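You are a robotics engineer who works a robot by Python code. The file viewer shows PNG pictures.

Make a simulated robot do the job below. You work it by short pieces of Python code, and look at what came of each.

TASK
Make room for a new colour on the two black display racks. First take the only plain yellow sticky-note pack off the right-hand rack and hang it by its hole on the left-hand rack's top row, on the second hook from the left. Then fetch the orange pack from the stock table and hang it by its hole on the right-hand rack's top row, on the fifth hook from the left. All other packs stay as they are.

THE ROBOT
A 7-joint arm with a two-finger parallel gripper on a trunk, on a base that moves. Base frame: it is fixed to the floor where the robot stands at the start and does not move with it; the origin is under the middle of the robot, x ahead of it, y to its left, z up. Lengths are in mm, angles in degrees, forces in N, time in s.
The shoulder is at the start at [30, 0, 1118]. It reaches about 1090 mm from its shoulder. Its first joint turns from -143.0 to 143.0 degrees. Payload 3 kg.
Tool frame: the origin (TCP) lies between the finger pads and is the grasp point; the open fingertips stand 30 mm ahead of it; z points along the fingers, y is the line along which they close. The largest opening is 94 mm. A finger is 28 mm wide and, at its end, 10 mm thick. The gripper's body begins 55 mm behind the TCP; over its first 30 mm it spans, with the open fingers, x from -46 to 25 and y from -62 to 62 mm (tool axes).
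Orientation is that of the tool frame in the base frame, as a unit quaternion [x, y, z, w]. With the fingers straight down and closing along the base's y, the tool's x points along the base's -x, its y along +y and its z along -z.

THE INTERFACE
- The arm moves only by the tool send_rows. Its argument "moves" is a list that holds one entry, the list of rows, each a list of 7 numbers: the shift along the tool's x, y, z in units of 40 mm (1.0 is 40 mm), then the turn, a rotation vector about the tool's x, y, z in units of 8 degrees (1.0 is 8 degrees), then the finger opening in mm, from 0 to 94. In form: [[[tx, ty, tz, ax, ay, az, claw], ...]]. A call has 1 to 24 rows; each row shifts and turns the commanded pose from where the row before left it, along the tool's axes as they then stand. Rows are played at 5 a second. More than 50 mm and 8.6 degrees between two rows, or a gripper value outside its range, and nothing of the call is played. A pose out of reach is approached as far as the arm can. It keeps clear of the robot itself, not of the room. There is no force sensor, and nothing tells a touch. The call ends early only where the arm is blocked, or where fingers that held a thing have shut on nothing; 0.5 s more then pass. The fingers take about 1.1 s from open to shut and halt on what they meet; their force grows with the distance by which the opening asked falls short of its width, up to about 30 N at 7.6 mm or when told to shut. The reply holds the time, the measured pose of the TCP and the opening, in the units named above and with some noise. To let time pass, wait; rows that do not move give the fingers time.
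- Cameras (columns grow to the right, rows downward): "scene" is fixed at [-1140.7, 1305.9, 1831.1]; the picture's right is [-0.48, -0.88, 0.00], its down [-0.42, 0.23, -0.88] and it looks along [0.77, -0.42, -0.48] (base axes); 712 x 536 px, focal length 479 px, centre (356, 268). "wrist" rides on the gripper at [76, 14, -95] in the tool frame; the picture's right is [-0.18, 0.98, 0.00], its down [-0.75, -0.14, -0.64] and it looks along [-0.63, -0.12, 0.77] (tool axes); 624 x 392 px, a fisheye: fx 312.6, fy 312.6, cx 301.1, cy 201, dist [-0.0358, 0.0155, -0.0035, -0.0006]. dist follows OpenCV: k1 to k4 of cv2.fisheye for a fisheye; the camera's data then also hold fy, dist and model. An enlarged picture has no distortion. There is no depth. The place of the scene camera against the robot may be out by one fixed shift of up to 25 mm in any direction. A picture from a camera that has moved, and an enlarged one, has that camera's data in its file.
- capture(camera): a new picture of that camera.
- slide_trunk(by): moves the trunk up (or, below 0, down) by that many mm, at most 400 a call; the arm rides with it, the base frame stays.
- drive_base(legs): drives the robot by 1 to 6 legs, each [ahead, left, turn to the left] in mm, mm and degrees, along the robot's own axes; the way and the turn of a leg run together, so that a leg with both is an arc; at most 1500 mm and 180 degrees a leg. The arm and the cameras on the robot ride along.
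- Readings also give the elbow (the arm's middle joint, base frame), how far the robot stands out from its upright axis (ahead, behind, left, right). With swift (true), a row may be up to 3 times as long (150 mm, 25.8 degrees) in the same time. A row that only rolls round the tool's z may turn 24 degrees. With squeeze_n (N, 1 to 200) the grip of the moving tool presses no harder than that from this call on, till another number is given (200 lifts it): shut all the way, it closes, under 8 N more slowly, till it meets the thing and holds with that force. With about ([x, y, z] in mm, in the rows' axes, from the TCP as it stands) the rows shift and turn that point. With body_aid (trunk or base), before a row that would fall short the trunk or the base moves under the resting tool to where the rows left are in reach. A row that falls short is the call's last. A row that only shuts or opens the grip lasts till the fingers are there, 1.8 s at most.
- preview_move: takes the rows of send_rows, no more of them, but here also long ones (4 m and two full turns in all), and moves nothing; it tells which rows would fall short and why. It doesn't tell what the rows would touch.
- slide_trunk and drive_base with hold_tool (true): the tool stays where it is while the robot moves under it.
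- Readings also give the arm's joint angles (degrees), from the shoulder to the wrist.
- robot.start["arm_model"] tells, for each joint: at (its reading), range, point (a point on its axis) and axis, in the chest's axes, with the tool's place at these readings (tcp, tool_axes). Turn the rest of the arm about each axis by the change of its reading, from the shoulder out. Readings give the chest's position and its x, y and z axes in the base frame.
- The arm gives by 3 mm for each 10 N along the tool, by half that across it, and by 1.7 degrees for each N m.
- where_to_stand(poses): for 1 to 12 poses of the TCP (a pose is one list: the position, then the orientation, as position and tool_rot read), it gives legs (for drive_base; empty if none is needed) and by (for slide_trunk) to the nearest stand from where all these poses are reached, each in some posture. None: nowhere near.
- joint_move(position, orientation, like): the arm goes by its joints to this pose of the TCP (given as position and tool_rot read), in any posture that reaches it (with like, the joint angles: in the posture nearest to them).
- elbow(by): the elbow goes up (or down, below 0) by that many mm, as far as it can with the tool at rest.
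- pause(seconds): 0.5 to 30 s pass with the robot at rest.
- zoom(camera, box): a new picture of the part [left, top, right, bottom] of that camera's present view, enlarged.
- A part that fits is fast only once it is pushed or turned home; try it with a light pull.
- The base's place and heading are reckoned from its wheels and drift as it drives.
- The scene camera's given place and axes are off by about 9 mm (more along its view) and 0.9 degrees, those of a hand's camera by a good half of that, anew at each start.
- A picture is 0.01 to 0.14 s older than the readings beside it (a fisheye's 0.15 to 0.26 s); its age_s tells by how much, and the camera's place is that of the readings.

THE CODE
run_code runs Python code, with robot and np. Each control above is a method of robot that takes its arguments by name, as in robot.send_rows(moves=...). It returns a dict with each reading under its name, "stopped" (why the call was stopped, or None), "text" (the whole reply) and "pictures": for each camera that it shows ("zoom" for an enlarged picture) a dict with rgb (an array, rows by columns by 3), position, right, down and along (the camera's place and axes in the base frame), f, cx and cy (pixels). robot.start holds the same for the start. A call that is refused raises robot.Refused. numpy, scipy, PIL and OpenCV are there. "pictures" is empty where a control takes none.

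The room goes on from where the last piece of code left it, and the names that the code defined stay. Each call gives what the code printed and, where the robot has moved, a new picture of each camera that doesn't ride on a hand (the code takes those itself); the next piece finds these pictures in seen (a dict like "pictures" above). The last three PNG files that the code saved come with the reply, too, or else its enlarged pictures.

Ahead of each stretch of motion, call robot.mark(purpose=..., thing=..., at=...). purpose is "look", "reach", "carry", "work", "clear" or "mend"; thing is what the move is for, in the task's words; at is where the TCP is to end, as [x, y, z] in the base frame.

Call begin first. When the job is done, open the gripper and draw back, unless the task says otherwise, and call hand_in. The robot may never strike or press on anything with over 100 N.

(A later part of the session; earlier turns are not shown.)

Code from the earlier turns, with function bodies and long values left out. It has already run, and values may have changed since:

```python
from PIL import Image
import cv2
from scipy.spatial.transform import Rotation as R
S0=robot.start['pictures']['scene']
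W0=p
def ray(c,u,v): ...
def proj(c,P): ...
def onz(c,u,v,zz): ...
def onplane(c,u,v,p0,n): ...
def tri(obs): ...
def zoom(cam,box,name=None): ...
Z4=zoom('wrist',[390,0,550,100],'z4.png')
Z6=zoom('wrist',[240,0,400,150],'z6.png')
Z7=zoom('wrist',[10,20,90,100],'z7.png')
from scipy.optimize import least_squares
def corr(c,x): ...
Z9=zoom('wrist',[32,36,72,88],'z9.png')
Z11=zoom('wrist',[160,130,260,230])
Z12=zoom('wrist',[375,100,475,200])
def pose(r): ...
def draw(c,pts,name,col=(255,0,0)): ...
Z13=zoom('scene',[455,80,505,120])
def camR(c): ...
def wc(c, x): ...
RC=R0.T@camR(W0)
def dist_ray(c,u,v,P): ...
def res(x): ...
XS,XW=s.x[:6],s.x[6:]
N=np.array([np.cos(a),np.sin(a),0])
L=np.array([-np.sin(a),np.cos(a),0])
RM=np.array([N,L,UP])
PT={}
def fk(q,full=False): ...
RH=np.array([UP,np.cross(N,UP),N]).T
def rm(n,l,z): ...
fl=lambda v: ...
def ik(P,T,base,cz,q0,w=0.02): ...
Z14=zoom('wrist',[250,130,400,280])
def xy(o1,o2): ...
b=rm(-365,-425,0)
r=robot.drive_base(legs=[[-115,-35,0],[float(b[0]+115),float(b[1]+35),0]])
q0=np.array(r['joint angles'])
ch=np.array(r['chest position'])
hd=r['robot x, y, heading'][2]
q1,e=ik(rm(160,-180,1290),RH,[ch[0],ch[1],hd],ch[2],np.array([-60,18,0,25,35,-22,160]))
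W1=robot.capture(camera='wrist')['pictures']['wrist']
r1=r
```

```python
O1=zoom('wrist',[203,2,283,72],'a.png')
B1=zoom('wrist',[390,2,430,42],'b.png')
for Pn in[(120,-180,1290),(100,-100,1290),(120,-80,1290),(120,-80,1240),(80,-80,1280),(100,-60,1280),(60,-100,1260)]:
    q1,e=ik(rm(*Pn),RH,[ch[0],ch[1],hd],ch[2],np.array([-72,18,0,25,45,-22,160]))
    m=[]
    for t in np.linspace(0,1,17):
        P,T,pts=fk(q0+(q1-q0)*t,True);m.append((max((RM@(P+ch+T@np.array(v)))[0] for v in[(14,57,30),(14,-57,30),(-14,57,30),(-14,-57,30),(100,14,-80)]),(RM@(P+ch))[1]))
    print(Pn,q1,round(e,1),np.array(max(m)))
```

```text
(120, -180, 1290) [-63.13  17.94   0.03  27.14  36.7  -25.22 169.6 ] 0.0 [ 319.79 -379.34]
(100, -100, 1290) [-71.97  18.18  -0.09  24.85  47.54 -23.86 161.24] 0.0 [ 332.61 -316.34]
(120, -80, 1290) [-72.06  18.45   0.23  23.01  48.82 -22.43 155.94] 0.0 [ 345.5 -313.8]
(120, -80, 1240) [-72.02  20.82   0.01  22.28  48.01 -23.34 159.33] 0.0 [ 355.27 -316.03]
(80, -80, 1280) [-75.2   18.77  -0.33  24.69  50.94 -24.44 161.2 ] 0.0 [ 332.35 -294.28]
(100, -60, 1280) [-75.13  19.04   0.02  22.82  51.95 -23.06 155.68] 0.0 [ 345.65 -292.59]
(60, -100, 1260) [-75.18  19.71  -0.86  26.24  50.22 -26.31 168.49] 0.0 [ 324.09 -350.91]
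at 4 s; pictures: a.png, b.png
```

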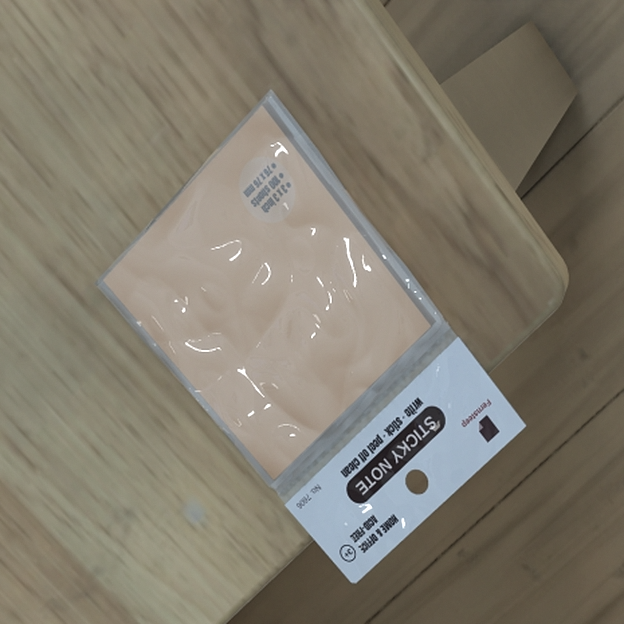

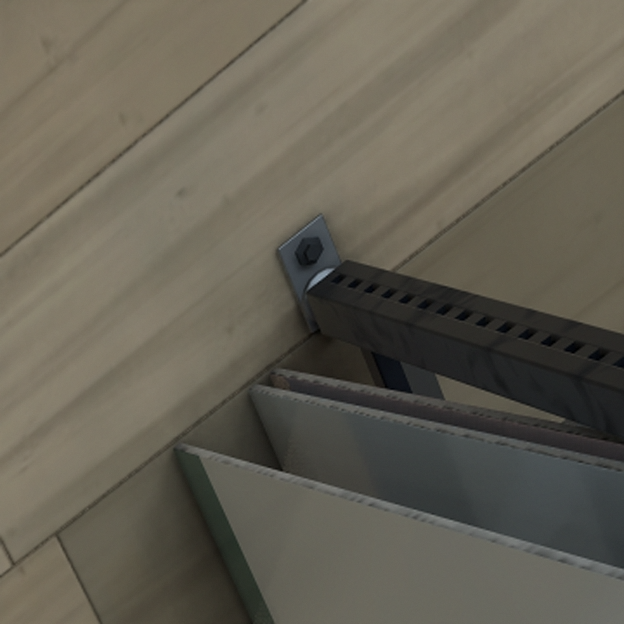

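```python
def mkrows(P,T,poses,claw):
    rows=[]
    for i,(Pn,Tn) in enumerate(poses):
        d=T.T@(Pn-P);w=R.from_matrix(T.T@Tn).as_rotvec(degrees=True)
        c=claw[i] if hasattr(claw,'__len__') else claw
        rows.append(fl(d/40)+fl(w/8)+[float(c)]);P,T=Pn,Tn
    return rows
def slerp(Ta,Tb,t): return Ta@R.from_rotvec(R.from_matrix(Ta.T@Tb).as_rotvec()*t).as_matrix()
def sim(poses,r,every=2):
    q=np.array(r['joint angles']);ch=np.array(r['chest position']);hd=r['robot x, y, heading'][2]
    for i,(P,T) in enumerate(poses):
        q,e=ik(P,T,[ch[0],ch[1],hd],ch[2],q)
        if i%every==every-1: print(RM@P,RM@T[:,2],q,round(e,1))
Pa,Ta=pose(r1);Pb=rm(165,-175,1290);Pm=rm(220,-520,1370)
print(np.degrees(np.linalg.norm(R.from_matrix(Ta.T@RH).as_rotvec())))
poses=[((1-t)**2*Pa+2*t*(1-t)*Pm+t*t*Pb,slerp(Ta,RH,t)) for t in np.linspace(0,1,25)[1:]]
sim(poses,r1)
rows=mkrows(Pa,Ta,poses,94)
print(robot.preview_move(moves=[rows])['text'])
```

```text
160.61841280461698
[  27.14 -693.48 1458.85] [ 0.05  0.16 -0.99] [ 2.76  6.81  5.68 11.3  -1.7  38.9   2.06] 0.0
[  59.4  -655.77 1441.67] [ 0.13  0.3  -0.95] [ 0.35  7.38  7.38 12.07  5.46 37.44 15.12] 0.0
[  87.71 -616.17 1424.85] [ 0.22  0.42 -0.88] [-1.87  7.68  9.12 13.7  11.89 34.45 25.96] 0.0
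[ 112.08 -574.69 1408.4 ] [ 0.33  0.51 -0.79] [-4.12  7.87 10.94 16.   17.64 30.18 33.85] 0.0
[ 132.51 -531.33 1392.32] [ 0.45  0.57 -0.69] [-6.99  8.13 13.26 18.78 23.16 24.84 38.17] 0.0
[ 148.98 -486.08 1376.6 ] [ 0.57  0.59 -0.57] [-11.91   8.63  17.42  21.84  28.61  18.46  37.87] 0.0
[ 161.52 -438.94 1361.25] [ 0.69  0.57 -0.45] [-22.55   9.07  27.    24.42  30.62  10.95  33.46] 0.0
[ 170.1  -389.92 1346.27] [ 0.79  0.51 -0.34] [-50.33   2.56  36.    23.74 -46.38   3.91 119.51] 0.1
[ 174.75 -339.02 1331.65] [ 0.88  0.42 -0.23] [-54.34   6.75  34.74  24.97 -25.76  -4.92 110.52] 0.0
[ 175.44 -286.23 1317.4 ] [ 0.94  0.3  -0.13] [-65.81   9.23  36.    25.04 -18.59 -12.47 114.27] 0.0
[ 172.19 -231.56 1303.52] [ 0.99  0.16 -0.05] [-79.31  11.66  36.    23.68 -10.57 -18.43 124.12] 0.0
[ 165. -175. 1290.] [ 1.  0. -0.] [-93.09  13.82  36.    20.87   1.24 -21.75 134.08] 0.0
would fall short: row 17, 18, 19, 20, 21, 22, 23, 24 (row 17: joint 3, 4 at its end (1 is at the shoulder); short by 6.0 mm and 2.0 degrees; another posture of the arm reaches the last pose; with body_aid the robot looks for a place from which the rows are in reach)
at 4 s; pictures: scene
```

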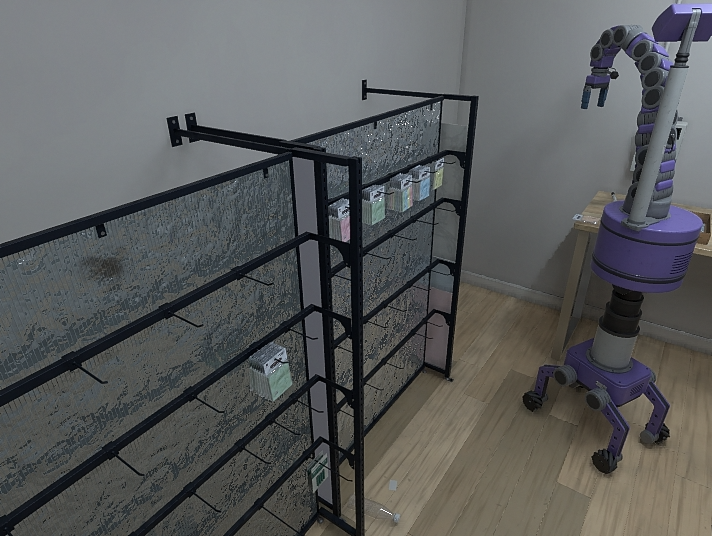

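```python
def jpath(r,q1,Pb,Tb,n,bulge=np.zeros(7)):
    q0=np.array(r['joint angles']);ch=np.array(r['chest position']);Rb=np.array(r['chest axes']).T
    Pa,Ta=pose(r)
    F=lambda q:(lambda P,T:(Rb@P+ch,R.from_matrix(Rb@T).as_matrix()))(*fk(q))
    A,B=F(q0),F(q1);out=[]
    for t in np.linspace(0,1,n+1)[1:]:
        P,T=F(q0+(q1-q0)*t+np.array(bulge)*4*t*(1-t))
        out.append((P+(1-t)*(Pa-A[0])+t*(Pb-B[0]),T@slerp(A[1].T@Ta,B[1].T@Tb,t)))
    return out
q1,e=ik(Pb,RH,[ch[0],ch[1],hd],ch[2],np.array([-60,18,0,25,35,-22,160]));print(q1)
for bulge in([0,-4,0,4,0,0,0],[0,-3,0,5,0,0,0],[0,-4,0,5,10,0,-10]):
    poses=jpath(r1,q1,Pb,RH,24,bulge)
    print(max(max((RM@(P+T@np.array(v)))[0] for v in[(14,57,30),(14,-57,30),(-14,57,30),(-14,-57,30),(100,14,-80)]) for P,T in poses))
    rows=mkrows(Pa,Ta,poses,94);a_=np.array(rows);print(np.linalg.norm(a_[:,:3],axis=1).max()*40,np.linalg.norm(a_[:,3:6],axis=1).max()*8)
    sim(poses,r1,4)
    print(robot.preview_move(moves=[rows])['text'])
```

```text
[-60.51  17.89   0.43  24.6   35.35 -22.27 163.9 ]
262.46694403770334
38.399338790574745 8.318681914428558
[  91.31 -627.62 1424.89] [ 0.26 -0.02 -0.97] [-11.46   5.34   6.6   15.71  -8.06  28.76  18.25] 0.0
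[ 157.4  -504.53 1386.3 ] [ 0.5   0.08 -0.86] [-19.06   6.14   4.17  19.33   4.17  18.53  45.1 ] 0.0
[ 192.31 -390.74 1360.2 ] [ 0.7   0.17 -0.7 ] [-26.89   7.83   2.76  22.31  20.19   8.19  65.91] 0.0
[ 205.69 -300.63 1339.33] [ 0.85  0.17 -0.5 ] [-44.61  10.38  10.46  24.17  23.77  -3.37  86.77] 0.0
[ 199.42 -231.93 1317.04] [ 0.96  0.1  -0.27] [-62.6   13.31  16.55  24.26  18.88 -13.82 118.15] 0.0
[ 165. -175. 1290.] [ 1.  0. -0.] [-79.24  17.09  20.72  23.36  16.42 -23.45 148.97] 0.0
every row is in reach
245.17367826480893
40.46658850361382 8.617236552913122
[  84.54 -622.68 1402.61] [ 0.2   0.01 -0.98] [-11.57   5.88   6.66  16.26  -8.21  28.77  18.3 ] 0.0
[ 140.15 -498.49 1348.58] [ 0.41  0.1  -0.91] [-19.18   7.02   4.15  20.21   3.99  18.54  45.11] 0.0
[ 169.52 -388.34 1316.18] [ 0.61  0.17 -0.78] [-26.85   8.82   2.59  23.31  20.08   8.19  65.84] 0.0
[ 185.62 -302.9  1299.38] [ 0.79  0.16 -0.59] [-43.97  11.33  10.19  25.11  24.16  -3.45  86.88] 0.0
[ 188.52 -235.7  1292.49] [ 0.94  0.09 -0.34] [-61.9   13.95  16.18  24.88  19.52 -13.9  118.43] 0.0
[ 165. -175. 1290.] [ 1.  0. -0.] [-78.52  17.19  19.95  23.45  17.15 -23.48 149.65] 0.0
every row is in reach
246.17354542558584
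45.660213571199904 9.011348481132172
[  92.68 -594.72 1418.87] [ 0.26  0.09 -0.96] [-13.63   5.19   7.86  16.21  -5.26  28.83  13.81] 0.0
[ 146.3  -458.65 1380.64] [ 0.47  0.22 -0.85] [-22.15   6.     6.03  20.14   8.09  18.56  39.11] 0.0
[ 173.17 -357.26 1353.13] [ 0.65  0.24 -0.72] [-29.32   7.75   3.75  23.22  24.2    8.22  61.18] 0.0
[ 187.82 -289.76 1328.57] [ 0.81  0.16 -0.56] [-43.95  10.44   8.61  25.05  30.08  -3.39  84.02] 0.0
[ 189.49 -235.83 1307.93] [ 0.94  0.04 -0.33] [-59.66  13.64  12.89  25.02  26.09 -13.99 117.47] 0.0
[ 165. -175. 1290.] [ 1.  0. -0.] [-74.74  17.59  15.87  23.85  20.96 -23.55 153.08] 0.0
every row is in reach
at 4 s; pictures: scene
```

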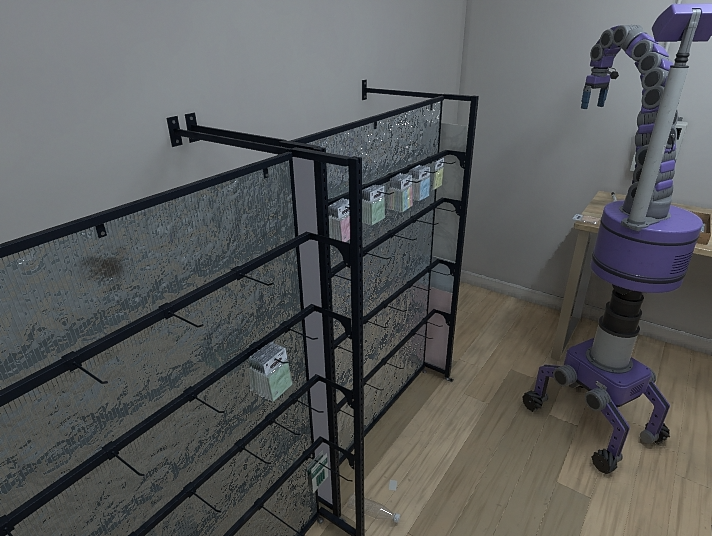

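```python
poses=jpath(r1,q1,Pb,RH,24,[0,-4,0,4,0,0,0]);rows=mkrows(Pa,Ta,poses,94)
robot.mark(purpose='reach',thing='plain yellow sticky-note pack',at=fl(Pb))
r2=robot.send_rows(moves=[rows]);print(r2['text']);print(r2['pictures'].keys())
def cap(name='w.png'):
    c=robot.capture(camera='wrist')['pictures']['wrist']
    if name: Image.fromarray((255*(c['rgb']/255.)**0.7).astype(np.uint8)).resize((1248,784),Image.BICUBIC).save(name)
    return c
W2=cap();print(RM@pose(r2)[0],RM@pose(r2)[1])
```

```text
t: 9.8
position: [225.1, -80.9, 1291.9]
tool_rot: [0.689, 0.167, 0.685, -0.166]
gripper_width: 94.1
joint angles: [-77.3, 7.0, 10.1, 36.7, 39.7, -31.4, 159.1]
elbow: [16.6, -281.7, 1503.2]
joints allow a turn about the tool's z of: [10.0, -30.0]
trunk travel left (down, up): [-210.0, 180.0]
robot x, y, heading: [-126.4, -539.0, -0.5]
stands out: [402.0, 298.0, 522.0, 267.0]
chest position: [-126.3, -532.8, 1201.8]
chest axes: [[1.0, -0.0076, -0.0009], [0.0076, 1.0, -0.0029], [0.0009, 0.0029, 1.0]]
dict_keys([])
[ 163.23 -174.85 1291.9 ] [[ 0.01  0.    1.  ]
 [ 0.   -1.    0.  ]
 [ 1.    0.   -0.01]]
at 10 s; pictures: scene, w.png
```

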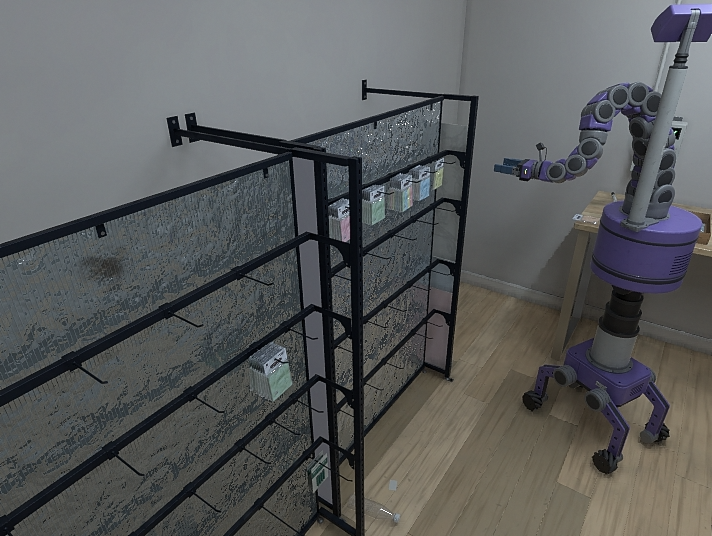

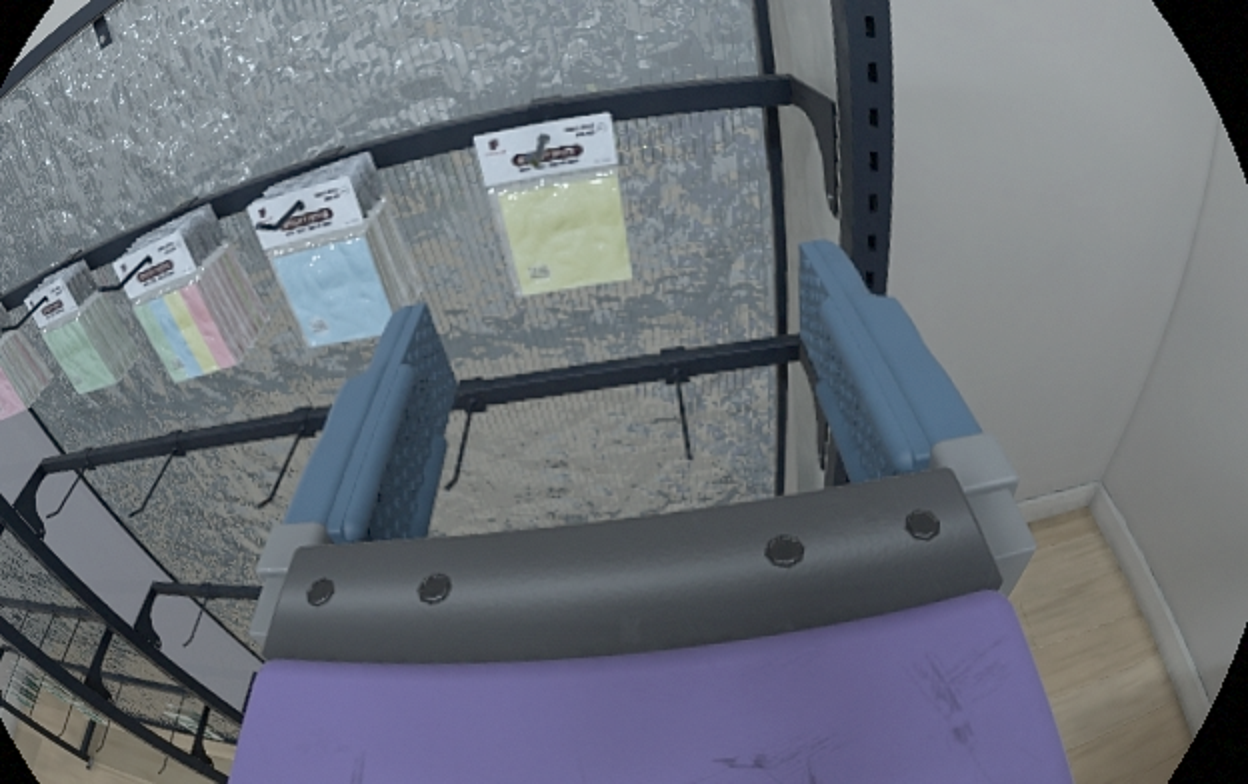

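```python
Y2=zoom('wrist',[226,50,326,150],'a.png')
X2=zoom('wrist',[0,60,170,260]);draw(X2,[],'b.png')
G2=zoom('scene',[485,125,565,195]);P2,T2=pose(r2)
draw(wc(G2,XS),[P2+T2@np.array([x,s*y,30]) for x in(-13,13) for y in (47,) for s in(-1,1)]+[wc(W2,XW)['position']],'c.png')
print(T2.T@(W2['position']-P2), R.from_matrix(RC.T@T2.T@camR(W2)).as_rotvec(degrees=True))
for k in('tip','bend','hole','yt1','yt2'):print(k,proj(wc(Y2,XW),PT[k]))
```

```text
[ 75.74  13.04 -95.91] [0.11 0.12 0.17]
tip [283.98 240.91]
bend [309.29 258.18]
hole [328.75 180.55]
yt1 [516.72  96.67]
yt2 [123.35 158.02]
at 10 s; pictures: a.png, b.png, c.png
```

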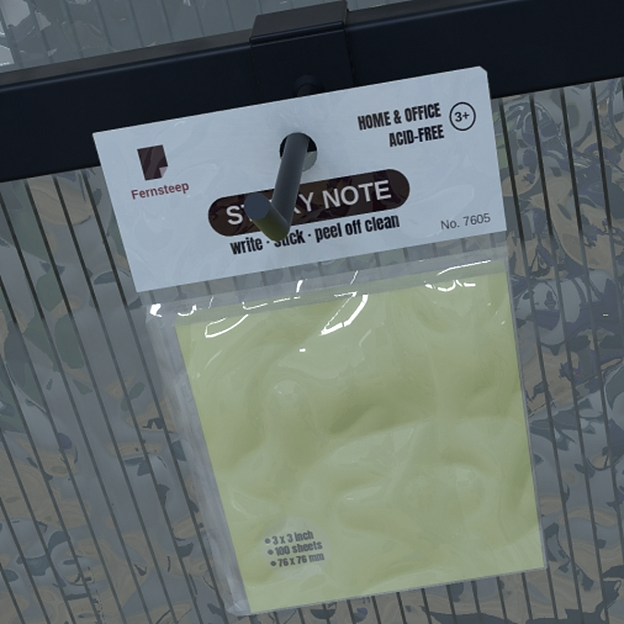

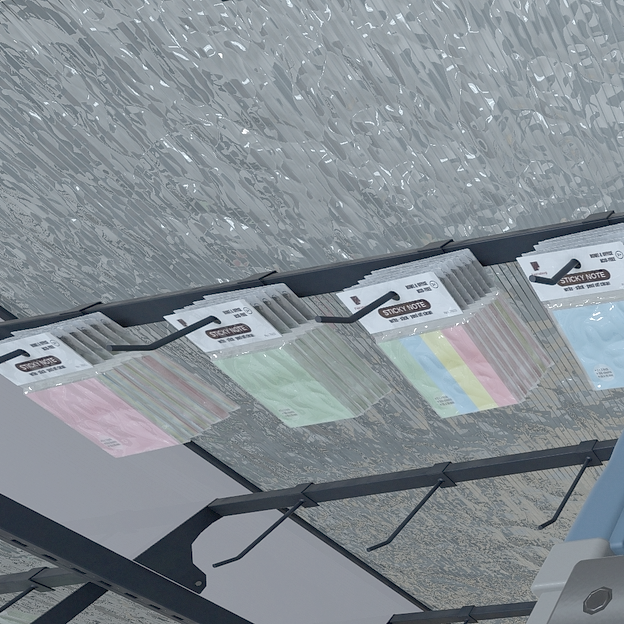

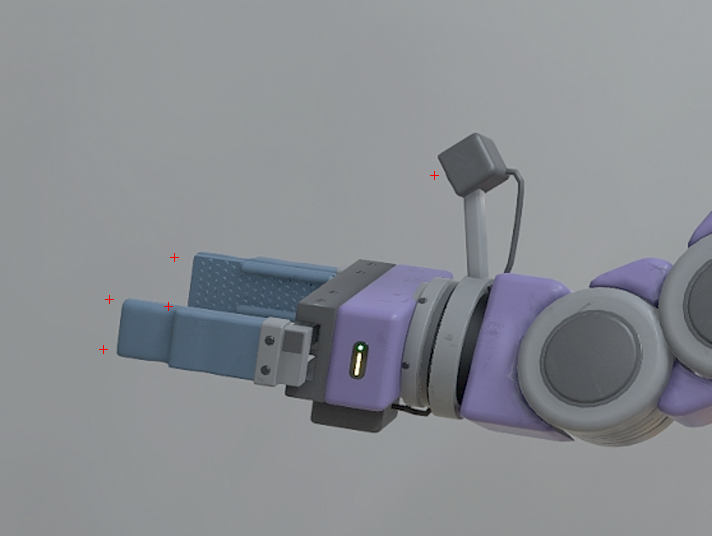

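```python
c=wc(O1,XW)
for k,a_,b_ in[('hole',(417,482),(474,453)),('h1',(526,426),(537,406)),('h2',(353,585),(467,535))]:
    P,e=tri([(c,)+a_,(wc(Z9,XW),)+b_]);print(k,RM@P,e)
for k,u,v,zz in[('hole',417,482,891),('holeL',405,482,891),('holeR',429,482,891),('TL',526,426,891),('TR',353,585,891),('hBL',457,336,891),('hBR',283,501,891),('padTL',433,324,896),('padTR',272,477,896),('padBL',264,104,896),('padBR',105,280,896),('BL',272,89,888),('BR',97,284,888)]:
    print(k,RM@onz(c,u,v,zz))
# yellow PnP with header 80 wide
c=wc(Y2,XW)
for n_ in(410,420,430):
    A=[RM@onplane(c,u,v,rm(n_+dn,0,0),N) for u,v,dn in[(93,133,0),(486,65,0),(298,152,0),(135,292,0),(507,231,0),(175,324,-5),(507,271,-5),(248,613,-5),(543,567,-5)]]
    print(np.array(A))
```

```text
hole [ -27.68 -853.12  901.46] [4.0, 4.0]
h1 [ -17.42 -812.31  900.53] [4.4, 4.4]
h2 [ -18.2  -894.03  901.25] [4.3, 4.3]
hole [ -23.91 -858.63  891.  ]
holeL [ -26.5 -861.9  891. ]
holeR [ -21.32 -855.36  891.  ]
TL [ -13.23 -817.25  891.  ]
TR [ -14.12 -900.38  891.  ]
hBL [ -47.16 -817.2   891.  ]
hBR [ -48.7  -899.61  891.  ]
padTL [ -54.73 -820.    896.  ]
padTR [ -56.43 -895.37  896.  ]
padBL [-129.09 -819.73  896.  ]
padBR [-129.65 -894.61  896.  ]
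BL [-130.75 -816.61  888.  ]
BR [-131.2  -900.07  888.  ]
[[ 410.    -95.83 1293.82]
 [ 410.   -174.95 1291.38]
 [ 410.   -135.04 1282.69]
 [ 410.    -94.13 1261.91]
 [ 410.   -173.58 1259.58]
 [ 405.   -101.63 1255.46]
 [ 405.   -172.38 1253.26]
 [ 405.    -97.96 1185.18]
 [ 405.   -168.93 1184.15]]
[[ 420.    -93.24 1291.52]
 [ 420.   -174.62 1289.01]
 [ 420.   -133.57 1280.06]
 [ 420.    -91.49 1258.7 ]
 [ 420.   -173.21 1256.3 ]
 [ 415.    -99.17 1252.01]
 [ 415.   -171.97 1249.75]
 [ 415.    -95.39 1179.7 ]
 [ 415.   -168.42 1178.63]]
[[ 430.    -90.65 1289.22]
 [ 430.   -174.29 1286.64]
 [ 430.   -132.1  1277.44]
 [ 430.    -88.85 1255.48]
 [ 430.   -172.84 1253.02]
 [ 425.    -96.71 1248.57]
 [ 425.   -171.56 1246.24]
 [ 425.    -92.82 1174.21]
 [ 425.   -167.91 1173.12]]
at 10 s; pictures: none, as the robot has not moved
```

```python
CMD=[Pb.copy(),RH.copy()]
def go(way,claw,step=30,astep=6,**kw):
    P,T=CMD;poses=[]
    for Pn,Tn in way:
        n=int(max(1,np.ceil(np.linalg.norm(Pn-P)/step),np.ceil(np.degrees(R.from_matrix(T.T@Tn).magnitude())/astep)))
        poses+=[(P+(Pn-P)*t,slerp(T,Tn,t)) for t in np.linspace(0,1,n+1)[1:]];P,T=Pn,Tn
    r=robot.send_rows(moves=[mkrows(CMD[0],CMD[1],poses,claw)],**kw)
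    CMD[0],CMD[1]=P.copy(),T.copy()
    Pm,Tm=pose(r);print('stopped',r['stopped'],'t',r['t'],'at',RM@Pm,'err',RM@(Pm-P),RM@R.from_matrix(Tm@T.T).as_rotvec(degrees=True),'grip',r['gripper_width'],'q',r['joint angles'])
    return r
robot.mark(purpose='reach',thing='plain yellow sticky-note pack',at=fl(rm(325,-131,1230)))
r3=go([(rm(325,-131,1230),RH)],94)
W3=cap()
print(proj(wc(W3,XW),rm(422,-133,1280)))
Y3=zoom('wrist',[176,4,336,164],'a.png')
```

```text
stopped None t 11.5 at [ 323.57 -129.98 1232.  ] err [-1.43  1.02  2.  ] [0.1  0.06 0.03] grip 94.1 q [-74.4, 15.3, 13.3, 27.0, 26.1, -25.9, 154.0]
[298.1   37.71]
at 11 s; pictures: scene, w.png, a.png
```

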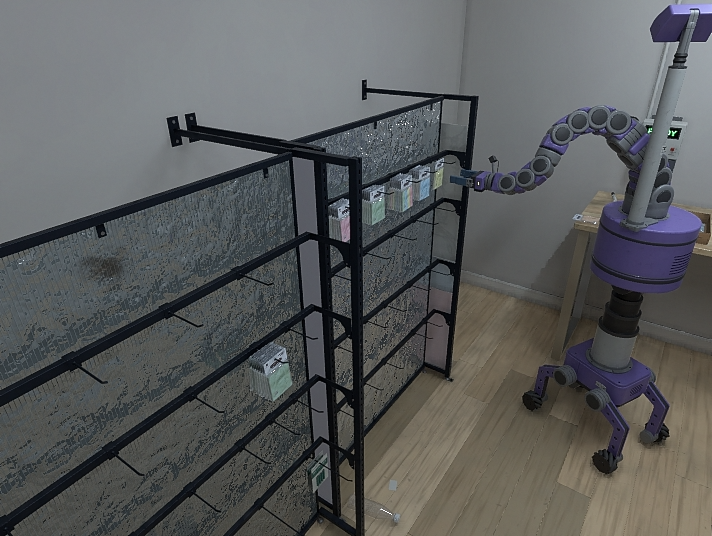

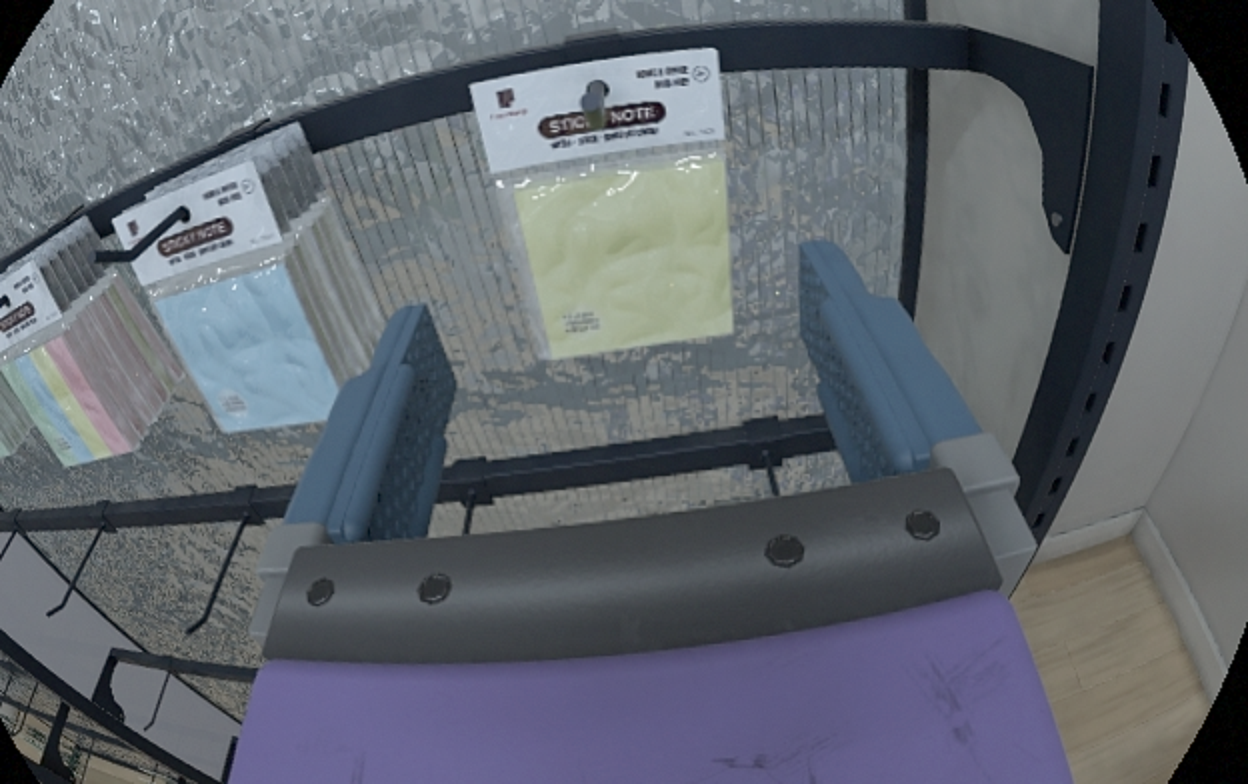

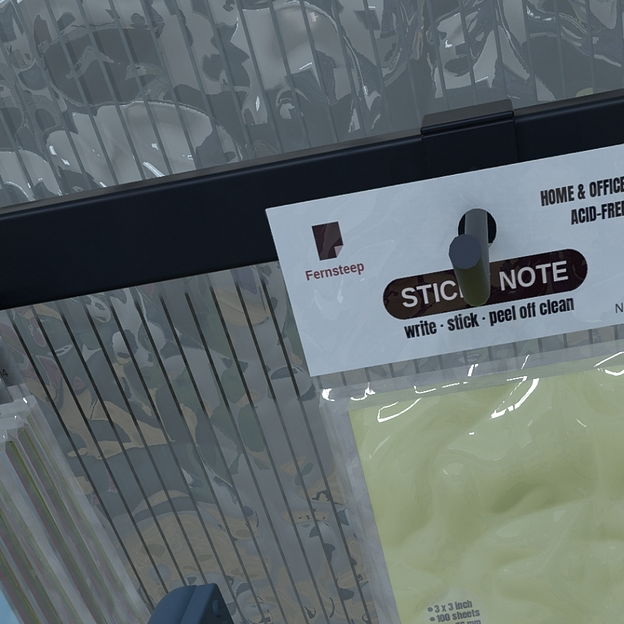

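```python
Y3b=zoom('wrist',[214,14,386,186],'a.png')
G3=zoom('scene',[420,145,500,205]);P3,T3=pose(r3)
draw(wc(G3,XS),[P3+T3@np.array([x,s*y,30]) for x in(-13,13) for y in (47,) for s in(-1,1)],'c.png')
for k,a_,b_ in[('hole',(298,152),(477,228)),('TL',(93,133),(265,209)),('hBL',(135,292),(310,377)),('padTL',(175,324),(348,411)),('tip',(259,208),(466,251)),('clipL',(251,38),(421,127)),('clipR',(346,23),(513,112))]:
    P,e=tri([(wc(Y2,XW),)+a_,(wc(Y3,XW),)+b_]);print(k,RM@P,e)
print(T3.T@(W3['position']-P3), R.from_matrix(RC.T@T3.T@camR(W3)).as_rotvec(degrees=True))
```

```text
hole [ 447.37 -130.42 1271.59] [1.6, 1.6]
TL [ 473.85  -79.59 1279.1 ] [0.3, 0.3]
hBL [ 568.76  -53.25 1210.43] [1.1, 1.1]
padTL [ 446.9   -91.54 1238.72] [2.2, 2.2]
tip [ 372.9  -131.85 1283.05] [1.5, 1.5]
clipL [ 496.77 -118.55 1286.61] [1.1, 1.1]
clipR [ 493.21 -142.04 1285.96] [1.2, 1.2]
[ 75.52  13.56 -96.08] [-0.    0.02  0.03]
at 11 s; pictures: a.png, c.png
```

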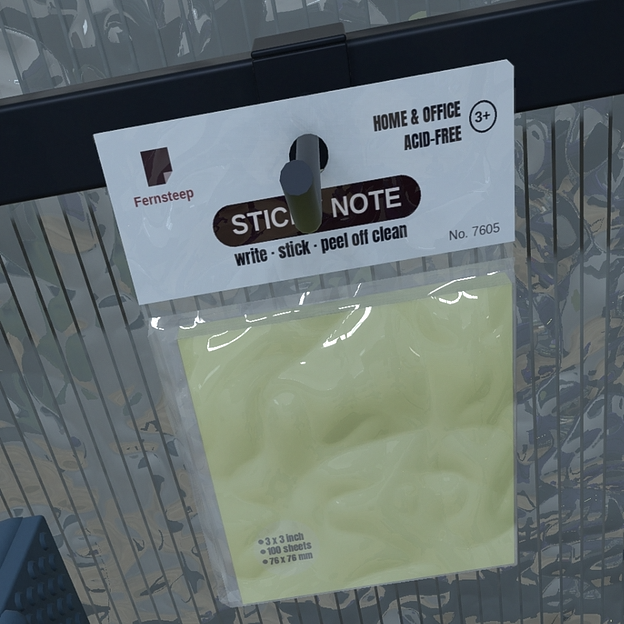

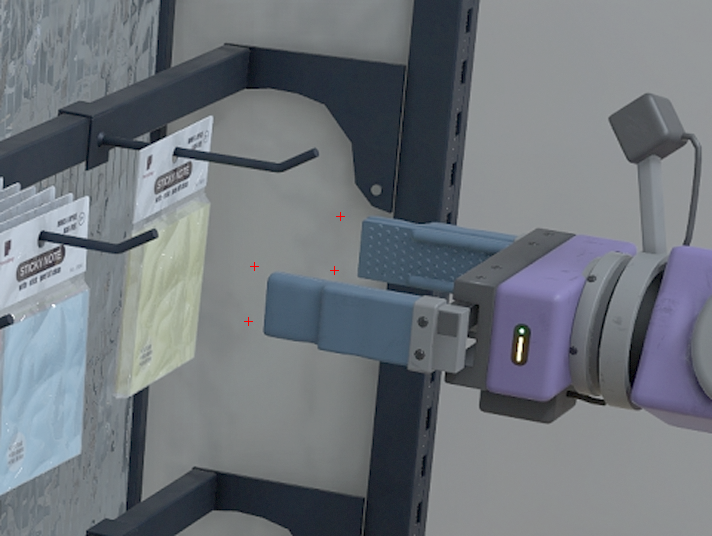

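```python
for n_ in(420,425,430,435):
    o=[]
    for c,a_,b_ in[(Y2,(93,133),(486,65)),(Y3b,(94,134),(513,58))]:
        c=wc(c,XW);A=onplane(c,*a_,rm(n_,0,0),N);B=onplane(c,*b_,rm(n_,0,0),N);o.append(np.linalg.norm(A-B))
    print(n_,o)
# scene offset from fingers
def scene_shift(G,r,obs):
    P,T=pose(r);c=wc(G,XS);e=np.mean([dist_ray(c,u,v,P+T@np.array(q)) for u,v,q in obs],axis=0);c['position']=c['position']+e;print('shift',RM@e);return c
g=scene_shift(G3,r3,[(363,217,(13,47,30)),(358,275,(-13,47,30)),(272,273,(13,-47,30))])
for k,a_,b_ in[('hole',(309,154),(179,155)),('tip',(298,178),(315,153)),('bend',(307,216),(279,167)),('TR',(513,58),(212,115)),('TL',(94,134),(138,150)),('BR',(517,563),(194,358)),('BL',(240,602),(128,396))]:
    P,e=tri([(wc(Y3b,XW),)+a_,(g,)+b_]);print(k,RM@P,e)
for u,v in[(101,139),(179,152),(279,167),(315,153)]: print(RM@onplane(g,u,v,rm(0,-131.5,0),L))
c=wc(Y3b,XW)
print(np.array([RM@onplane(c,u,v,rm(429+dn,0,0),N) for u,v,dn in[(94,134,0),(513,58,0),(309,154,0),(139,305,0),(515,240,0),(178,339,-5),(509,284,-5),(240,602,-5),(515,562,-5),(0,99,40),(624,0,40)]]))
```

```text
420 [np.float64(81.41647772079618), np.float64(78.57439280231141)]
425 [np.float64(82.54711719116003), np.float64(80.53607364716594)]
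430 [np.float64(83.67775666152382), np.float64(82.49775449202053)]
435 [np.float64(84.80839613188765), np.float64(84.45943533687507)]
shift [9.6  3.53 1.31]
hole [ 428.66 -132.35 1274.11] [0.3, 0.3]
tip [ 361.66 -133.64 1284.94] [0.9, 0.9]
bend [ 378.28 -132.89 1275.87] [0.9, 0.9]
TR [ 432.56 -173.92 1282.55] [0.7, 0.7]
TL [ 430.27  -91.01 1285.59] [0.5, 0.5]
BR [ 428.68 -167.94 1166.8 ] [0.9, 0.9]
BL [ 426.69  -92.55 1169.37] [1.0, 1.0]
[ 468.88 -131.5  1275.76]
[ 428.43 -131.5  1276.06]
[ 377.83 -131.5  1277.21]
[ 360.88 -131.5  1286.5 ]
[[ 429.    -91.18 1285.22]
 [ 429.   -173.23 1282.39]
 [ 429.   -132.27 1273.76]
 [ 429.    -89.66 1251.63]
 [ 429.   -171.85 1249.69]
 [ 424.    -97.09 1244.42]
 [ 424.   -169.41 1242.6 ]
 [ 424.    -93.37 1172.43]
 [ 424.   -166.84 1171.6 ]
 [ 469.    -62.49 1290.64]
 [ 469.   -203.43 1282.56]]
at 11 s; pictures: none, as the robot has not moved
```

```python
def manhattan(cs,X,name=None):
    lsd=cv2.createLineSegmentDetector();segs=[]
    for c0 in cs:
        c=wc(c0,X);g_=cv2.cvtColor((255*(c['rgb']/255.)**0.6).astype(np.uint8),cv2.COLOR_RGB2GRAY)
        for s_ in lsd.detect(g_)[0].reshape(-1,4):
            ln=np.hypot(s_[0]-s_[2],s_[1]-s_[3])
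            if ln>90:
                n_=np.cross(ray(c,*s_[:2])[1],ray(c,*s_[2:])[1]);n_=RM@n_/np.linalg.norm(n_);k=np.argsort(abs(n_))
                if abs(n_[k[0]])<0.05 and abs(n_[k[1]])>0.09: segs.append((n_,k[0],ln))
    f=lambda x:np.array([R.from_rotvec(np.radians(x)).apply(n_)[k]*57.3*ln/200 for n_,k,ln in segs])
    s=least_squares(f,np.zeros(3),loss='cauchy',f_scale=0.1)
    print('room-axes turn that squares the picture',s.x,len(segs),np.bincount([k for _,k,_ in segs]),np.median(abs(s.fun)))
    return s.x,segs
Ms=[zoom('wrist',b_) for b_ in([350,4,500,130],[450,4,600,150],[450,120,600,270],[215,130,405,270],[60,20,230,150],[10,160,160,330])]
mx,segs=manhattan(Ms+[Y3,Y3b],XW)
Image.fromarray(np.vstack([np.hstack([m['rgb'] for m in Ms[:3]]),np.hstack([m['rgb'] for m in Ms[3:]])])).resize((1248,832)).save('a.png')
for n_,k,ln in segs:
    if ln>180:print(k,round(ln),n_,round(57.3*n_[k],2),round(57.3*R.from_rotvec(np.radians(mx)).apply(n_)[k],2))
manhattan([Z4,Z6,Z7,Z14,Z12,Z11],XW);manhattan([X2,Y2],XW);
```

```text
room-axes turn that squares the picture [-0.45  0.41 -0.63] 228 [ 13  65 150] 0.05893800175388689
1 343 [ 0.19 -0.03  0.98] -1.72 -1.4
2 258 [0.46 0.89 0.01] 0.58 -0.0
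2 390 [-0.43 -0.9  -0.01] -0.35 0.23
1 414 [-0.11  0.03 -0.99] 1.82 1.44
1 531 [-0.11  0.03 -0.99] 1.79 1.42
1 231 [-0.1   0.03 -0.99] 1.81 1.43
1 438 [ 0.11 -0.03  0.99] -1.79 -1.41
2 433 [0.46 0.89 0.01] 0.53 -0.05
2 535 [0.78 0.63 0.01] 0.61 0.01
2 688 [-0.68 -0.74 -0.01] -0.61 -0.0
2 181 [0.67 0.74 0.01] 0.71 0.1
2 433 [-0.43 -0.9  -0.01] -0.59 -0.01
0 218 [ 0.01 -0.41 -0.91] 0.79 0.16
1 198 [-0.11  0.03 -0.99] 1.91 1.53
2 213 [-0.87 -0.5  -0.01] -0.6 -0.02
2 687 [0.78 0.63 0.01] 0.59 -0.01
2 443 [-0.68 -0.74 -0.01] -0.59 0.02
2 252 [0.46 0.89 0.01] 0.63 0.05
2 226 [-0.43 -0.9  -0.01] -0.4 0.18
1 204 [0.86 0.01 0.5 ] 0.33 0.01
0 220 [ 0.   -0.7   0.71] 0.28 0.13
1 404 [-0.69 -0.   -0.73] -0.14 -0.02
1 272 [-0.77 -0.   -0.64] -0.05 0.16
1 420 [-0.71 -0.   -0.71] -0.14 -0.01
1 415 [0.71 0.   0.71] 0.16 0.03
2 241 [-0.31  0.95  0.01] 0.29 -0.02
2 217 [ 0.31 -0.95 -0.01] -0.33 -0.02
2 236 [ 0.33 -0.94 -0.01] -0.31 -0.02
2 182 [ 0.35 -0.94 -0.  ] -0.27 0.01
2 192 [-0.35  0.94  0.  ] 0.27 -0.01
2 242 [-0.33  0.94  0.  ] 0.27 -0.02
2 254 [-0.2   0.98  0.04] 2.3 1.95
1 254 [ 0.16 -0.04  0.99] -2.13 -1.8
2 219 [ 0.46 -0.89 -0.  ] -0.27 -0.05
2 213 [-0.45  0.89  0.  ] 0.19 -0.03
1 233 [-0.32  0.04 -0.95] 2.11 1.89
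2 214 [ 0.42 -0.91 -0.  ] -0.28 -0.04
1 222 [-0.11  0.03 -0.99] 1.8 1.43
1 285 [-0.11  0.03 -0.99] 1.79 1.42
1 284 [-0.11  0.03 -0.99] 1.82 1.45
1 278 [ 0.11 -0.03  0.99] -1.8 -1.43
2 305 [-0.98  0.19 -0.  ] -0.25 0.06
1 210 [-0.32  0.04 -0.95] 2.11 1.89
1 185 [-0.25 -0.02 -0.97] -1.15 -1.43
1 197 [-0.71  0.   -0.7 ] 0.02 0.15
1 362 [ 0.14 -0.03  0.99] -1.97 -1.62
1 281 [ 0.19 -0.03  0.98] -1.73 -1.41
2 299 [-0.43  0.9   0.  ] 0.21 -0.02
2 317 [ 0.46 -0.89 -0.  ] -0.23 -0.02
2 201 [-0.41  0.91  0.  ] 0.24 -0.01
2 217 [-0.37  0.93  0.  ] 0.24 -0.03
2 305 [-0.45  0.89  0.  ] 0.19 -0.02
2 304 [ 0.44 -0.9  -0.  ] -0.23 -0.01
2 368 [-0.31  0.95  0.  ] 0.27 -0.03
2 212 [ 0.42 -0.91 -0.  ] -0.24 -0.0
2 198 [-0.28  0.96  0.01] 0.3 -0.01
1 426 [-0.11  0.03 -0.99] 1.8 1.43
1 316 [-0.29  0.02 -0.96] 1.41 1.17
1 428 [-0.11  0.03 -0.99] 1.79 1.42
1 432 [ 0.11 -0.03  0.99] -1.79 -1.42
2 183 [ 0.33 -0.94 -0.01] -0.3 -0.01
2 195 [ 0.31 -0.95 -0.01] -0.35 -0.04
2 192 [-0.33  0.94  0.01] 0.29 0.0
2 218 [-0.2   0.98  0.04] 2.28 1.92
1 419 [ 0.14 -0.03  0.99] -1.97 -1.62
2 405 [-0.31  0.95  0.  ] 0.28 -0.03
1 253 [-0.11  0.03 -0.99] 1.82 1.45
1 380 [-0.29  0.02 -0.96] 1.42 1.18
1 210 [-0.11  0.03 -0.99] 1.81 1.43
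1 255 [-0.11  0.03 -0.99] 1.79 1.42
1 259 [ 0.11 -0.03  0.99] -1.79 -1.42
1 249 [-0.11  0.03 -0.99] 1.77 1.4
1 230 [ 0.11 -0.03  0.99] -1.84 -1.47
2 184 [-0.35  0.94  0.  ] 0.27 -0.01
2 221 [ 0.33 -0.94 -0.01] -0.3 -0.01
2 208 [ 0.31 -0.95 -0.01] -0.33 -0.02
2 241 [-0.33  0.94  0.  ] 0.27 -0.02
2 272 [-0.2   0.98  0.04] 2.31 1.95
room-axes turn that squares the picture [ 0.25 -0.75  0.41] 90 [13 57 20] 0.056377684913488865
room-axes turn that squares the picture [-0.43  0.52  0.17] 53 [ 1 23 29] 0.17080084123906292
at 11 s; pictures: a.png
```

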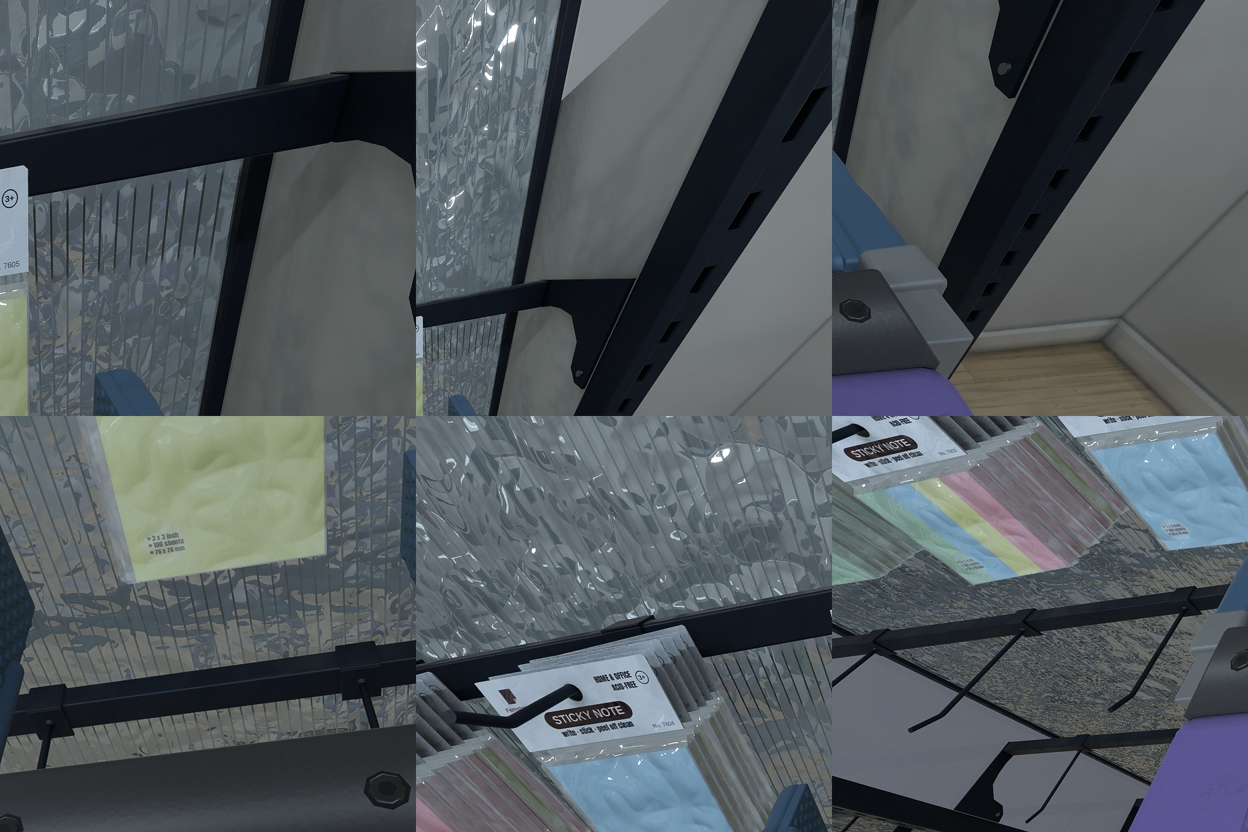

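```python
Pg=rm(410,-132.3,1224)
robot.mark(purpose='reach',thing='plain yellow sticky-note pack',at=fl(Pg))
r4=go([(rm(370,-132.3,1224.5),RH),(Pg,RH)],94,step=16)
W4=cap()
G4=zoom('scene',[410,145,490,205],'c.png')
```

```text
stopped None t 13.2 at [ 405.97 -132.41 1227.9 ] err [-4.03 -0.11  3.9 ] [0.04 0.16 0.13] grip 94.1 q [-73.0, 18.7, 13.4, 21.3, 24.8, -20.8, 152.4]
at 13 s; pictures: scene, w.png, c.png
```

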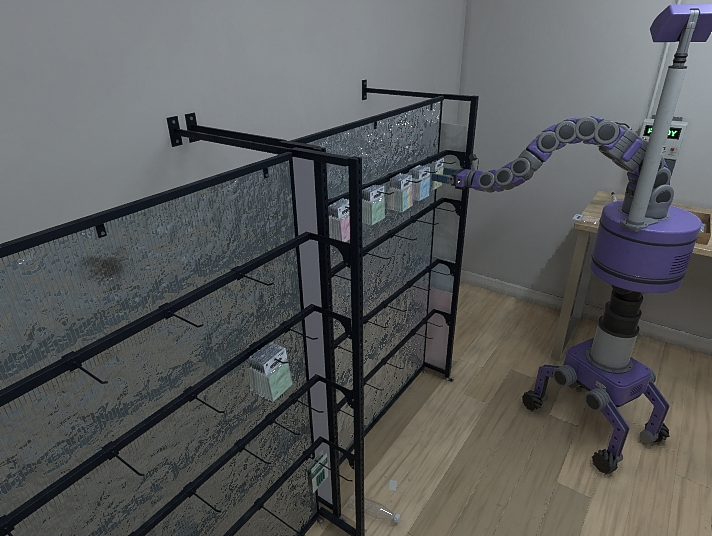

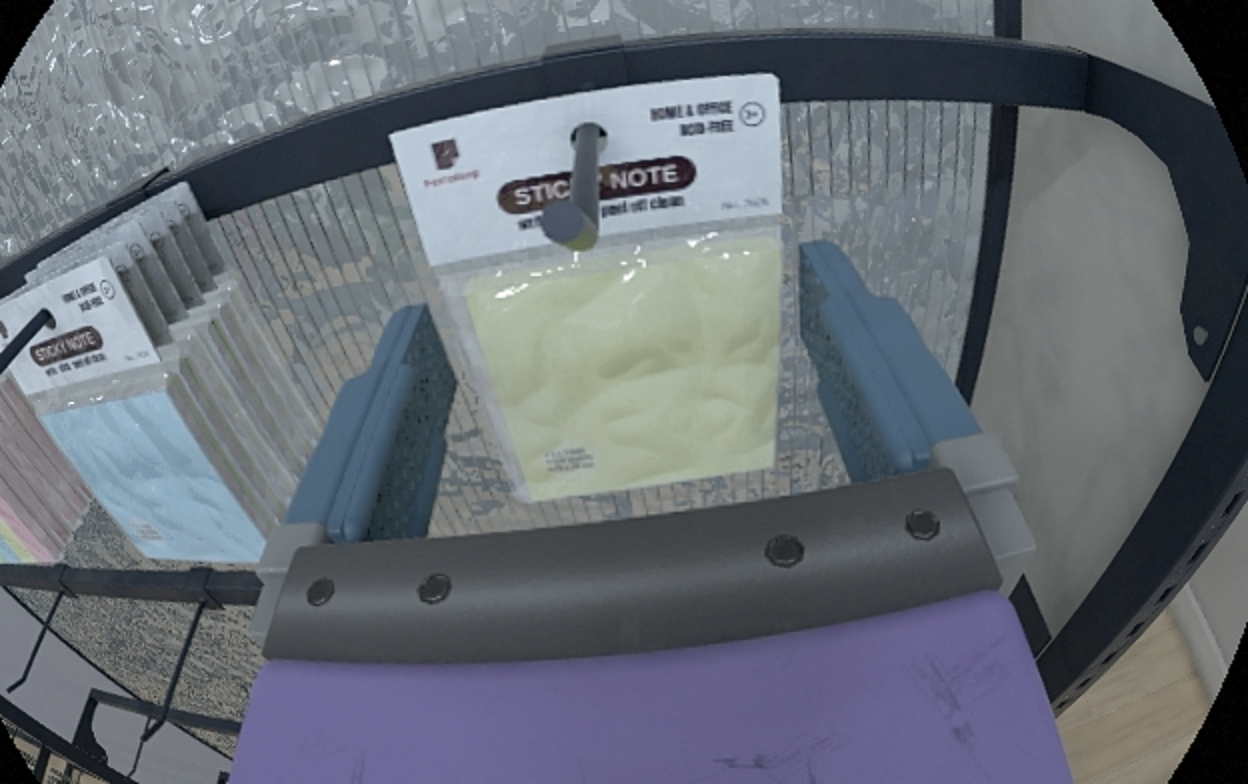

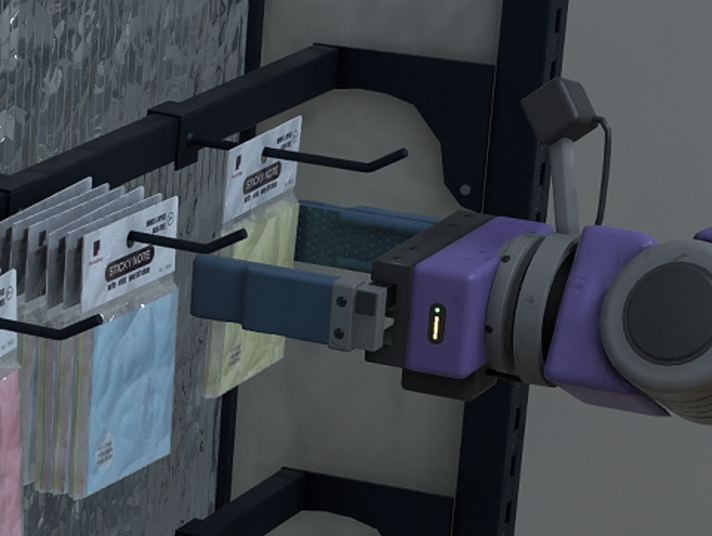

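```python
Y4=zoom('wrist',[180,25,420,265],'a.png')
H4=zoom('wrist',[245,40,335,130],'b.png')
P4,T4=pose(r4)
print(T4.T@(W4['position']-P4), R.from_matrix(RC.T@T4.T@camR(W4)).as_rotvec(degrees=True))
def toolpose(c):
    T=camR(c)@RC.T;return c['position']-T@np.array([75.7,14,-95.3]),T
for c in(W2,W3,W4):print(RM@toolpose(c)[0])
g=scene_shift(G4,r4,[(199,255,(13,-47,30)),(193,311,(-13,-47,30))])
for k,a_,b_ in[('hole',(309,154),(589/2,136/2)),('tip',(298,178),(564/2,221/2)),('TR',(513,58),(777/2,73/2)),('TL',(94,134),(390/2,133/2)),('BR',(517,563),(777/2,468/2))]:
    P,e=tri([(wc(Y3b,XW),)+a_,(wc(W4,XW),)+b_]);print(k,RM@P,e)
```

```text
[ 73.65  12.17 -93.98] [-0.09  0.06  0.09]
[ 162.77 -174.18 1292.08]
[ 322.78 -129.58 1231.81]
[ 407.16 -130.67 1225.67]
shift [8.15 2.01 5.4 ]
hole [ 440.79 -132.24 1271.3 ] [0.6, 0.6]
tip [ 365.03 -133.75 1283.1 ] [0.6, 0.6]
TR [ 428.23 -173.14 1282.54] [0.0, 0.0]
TL [ 441.52  -88.21 1283.19] [0.3, 0.3]
BR [ 433.58 -169.35 1164.68] [0.9, 0.9]
at 13 s; pictures: a.png, b.png
```

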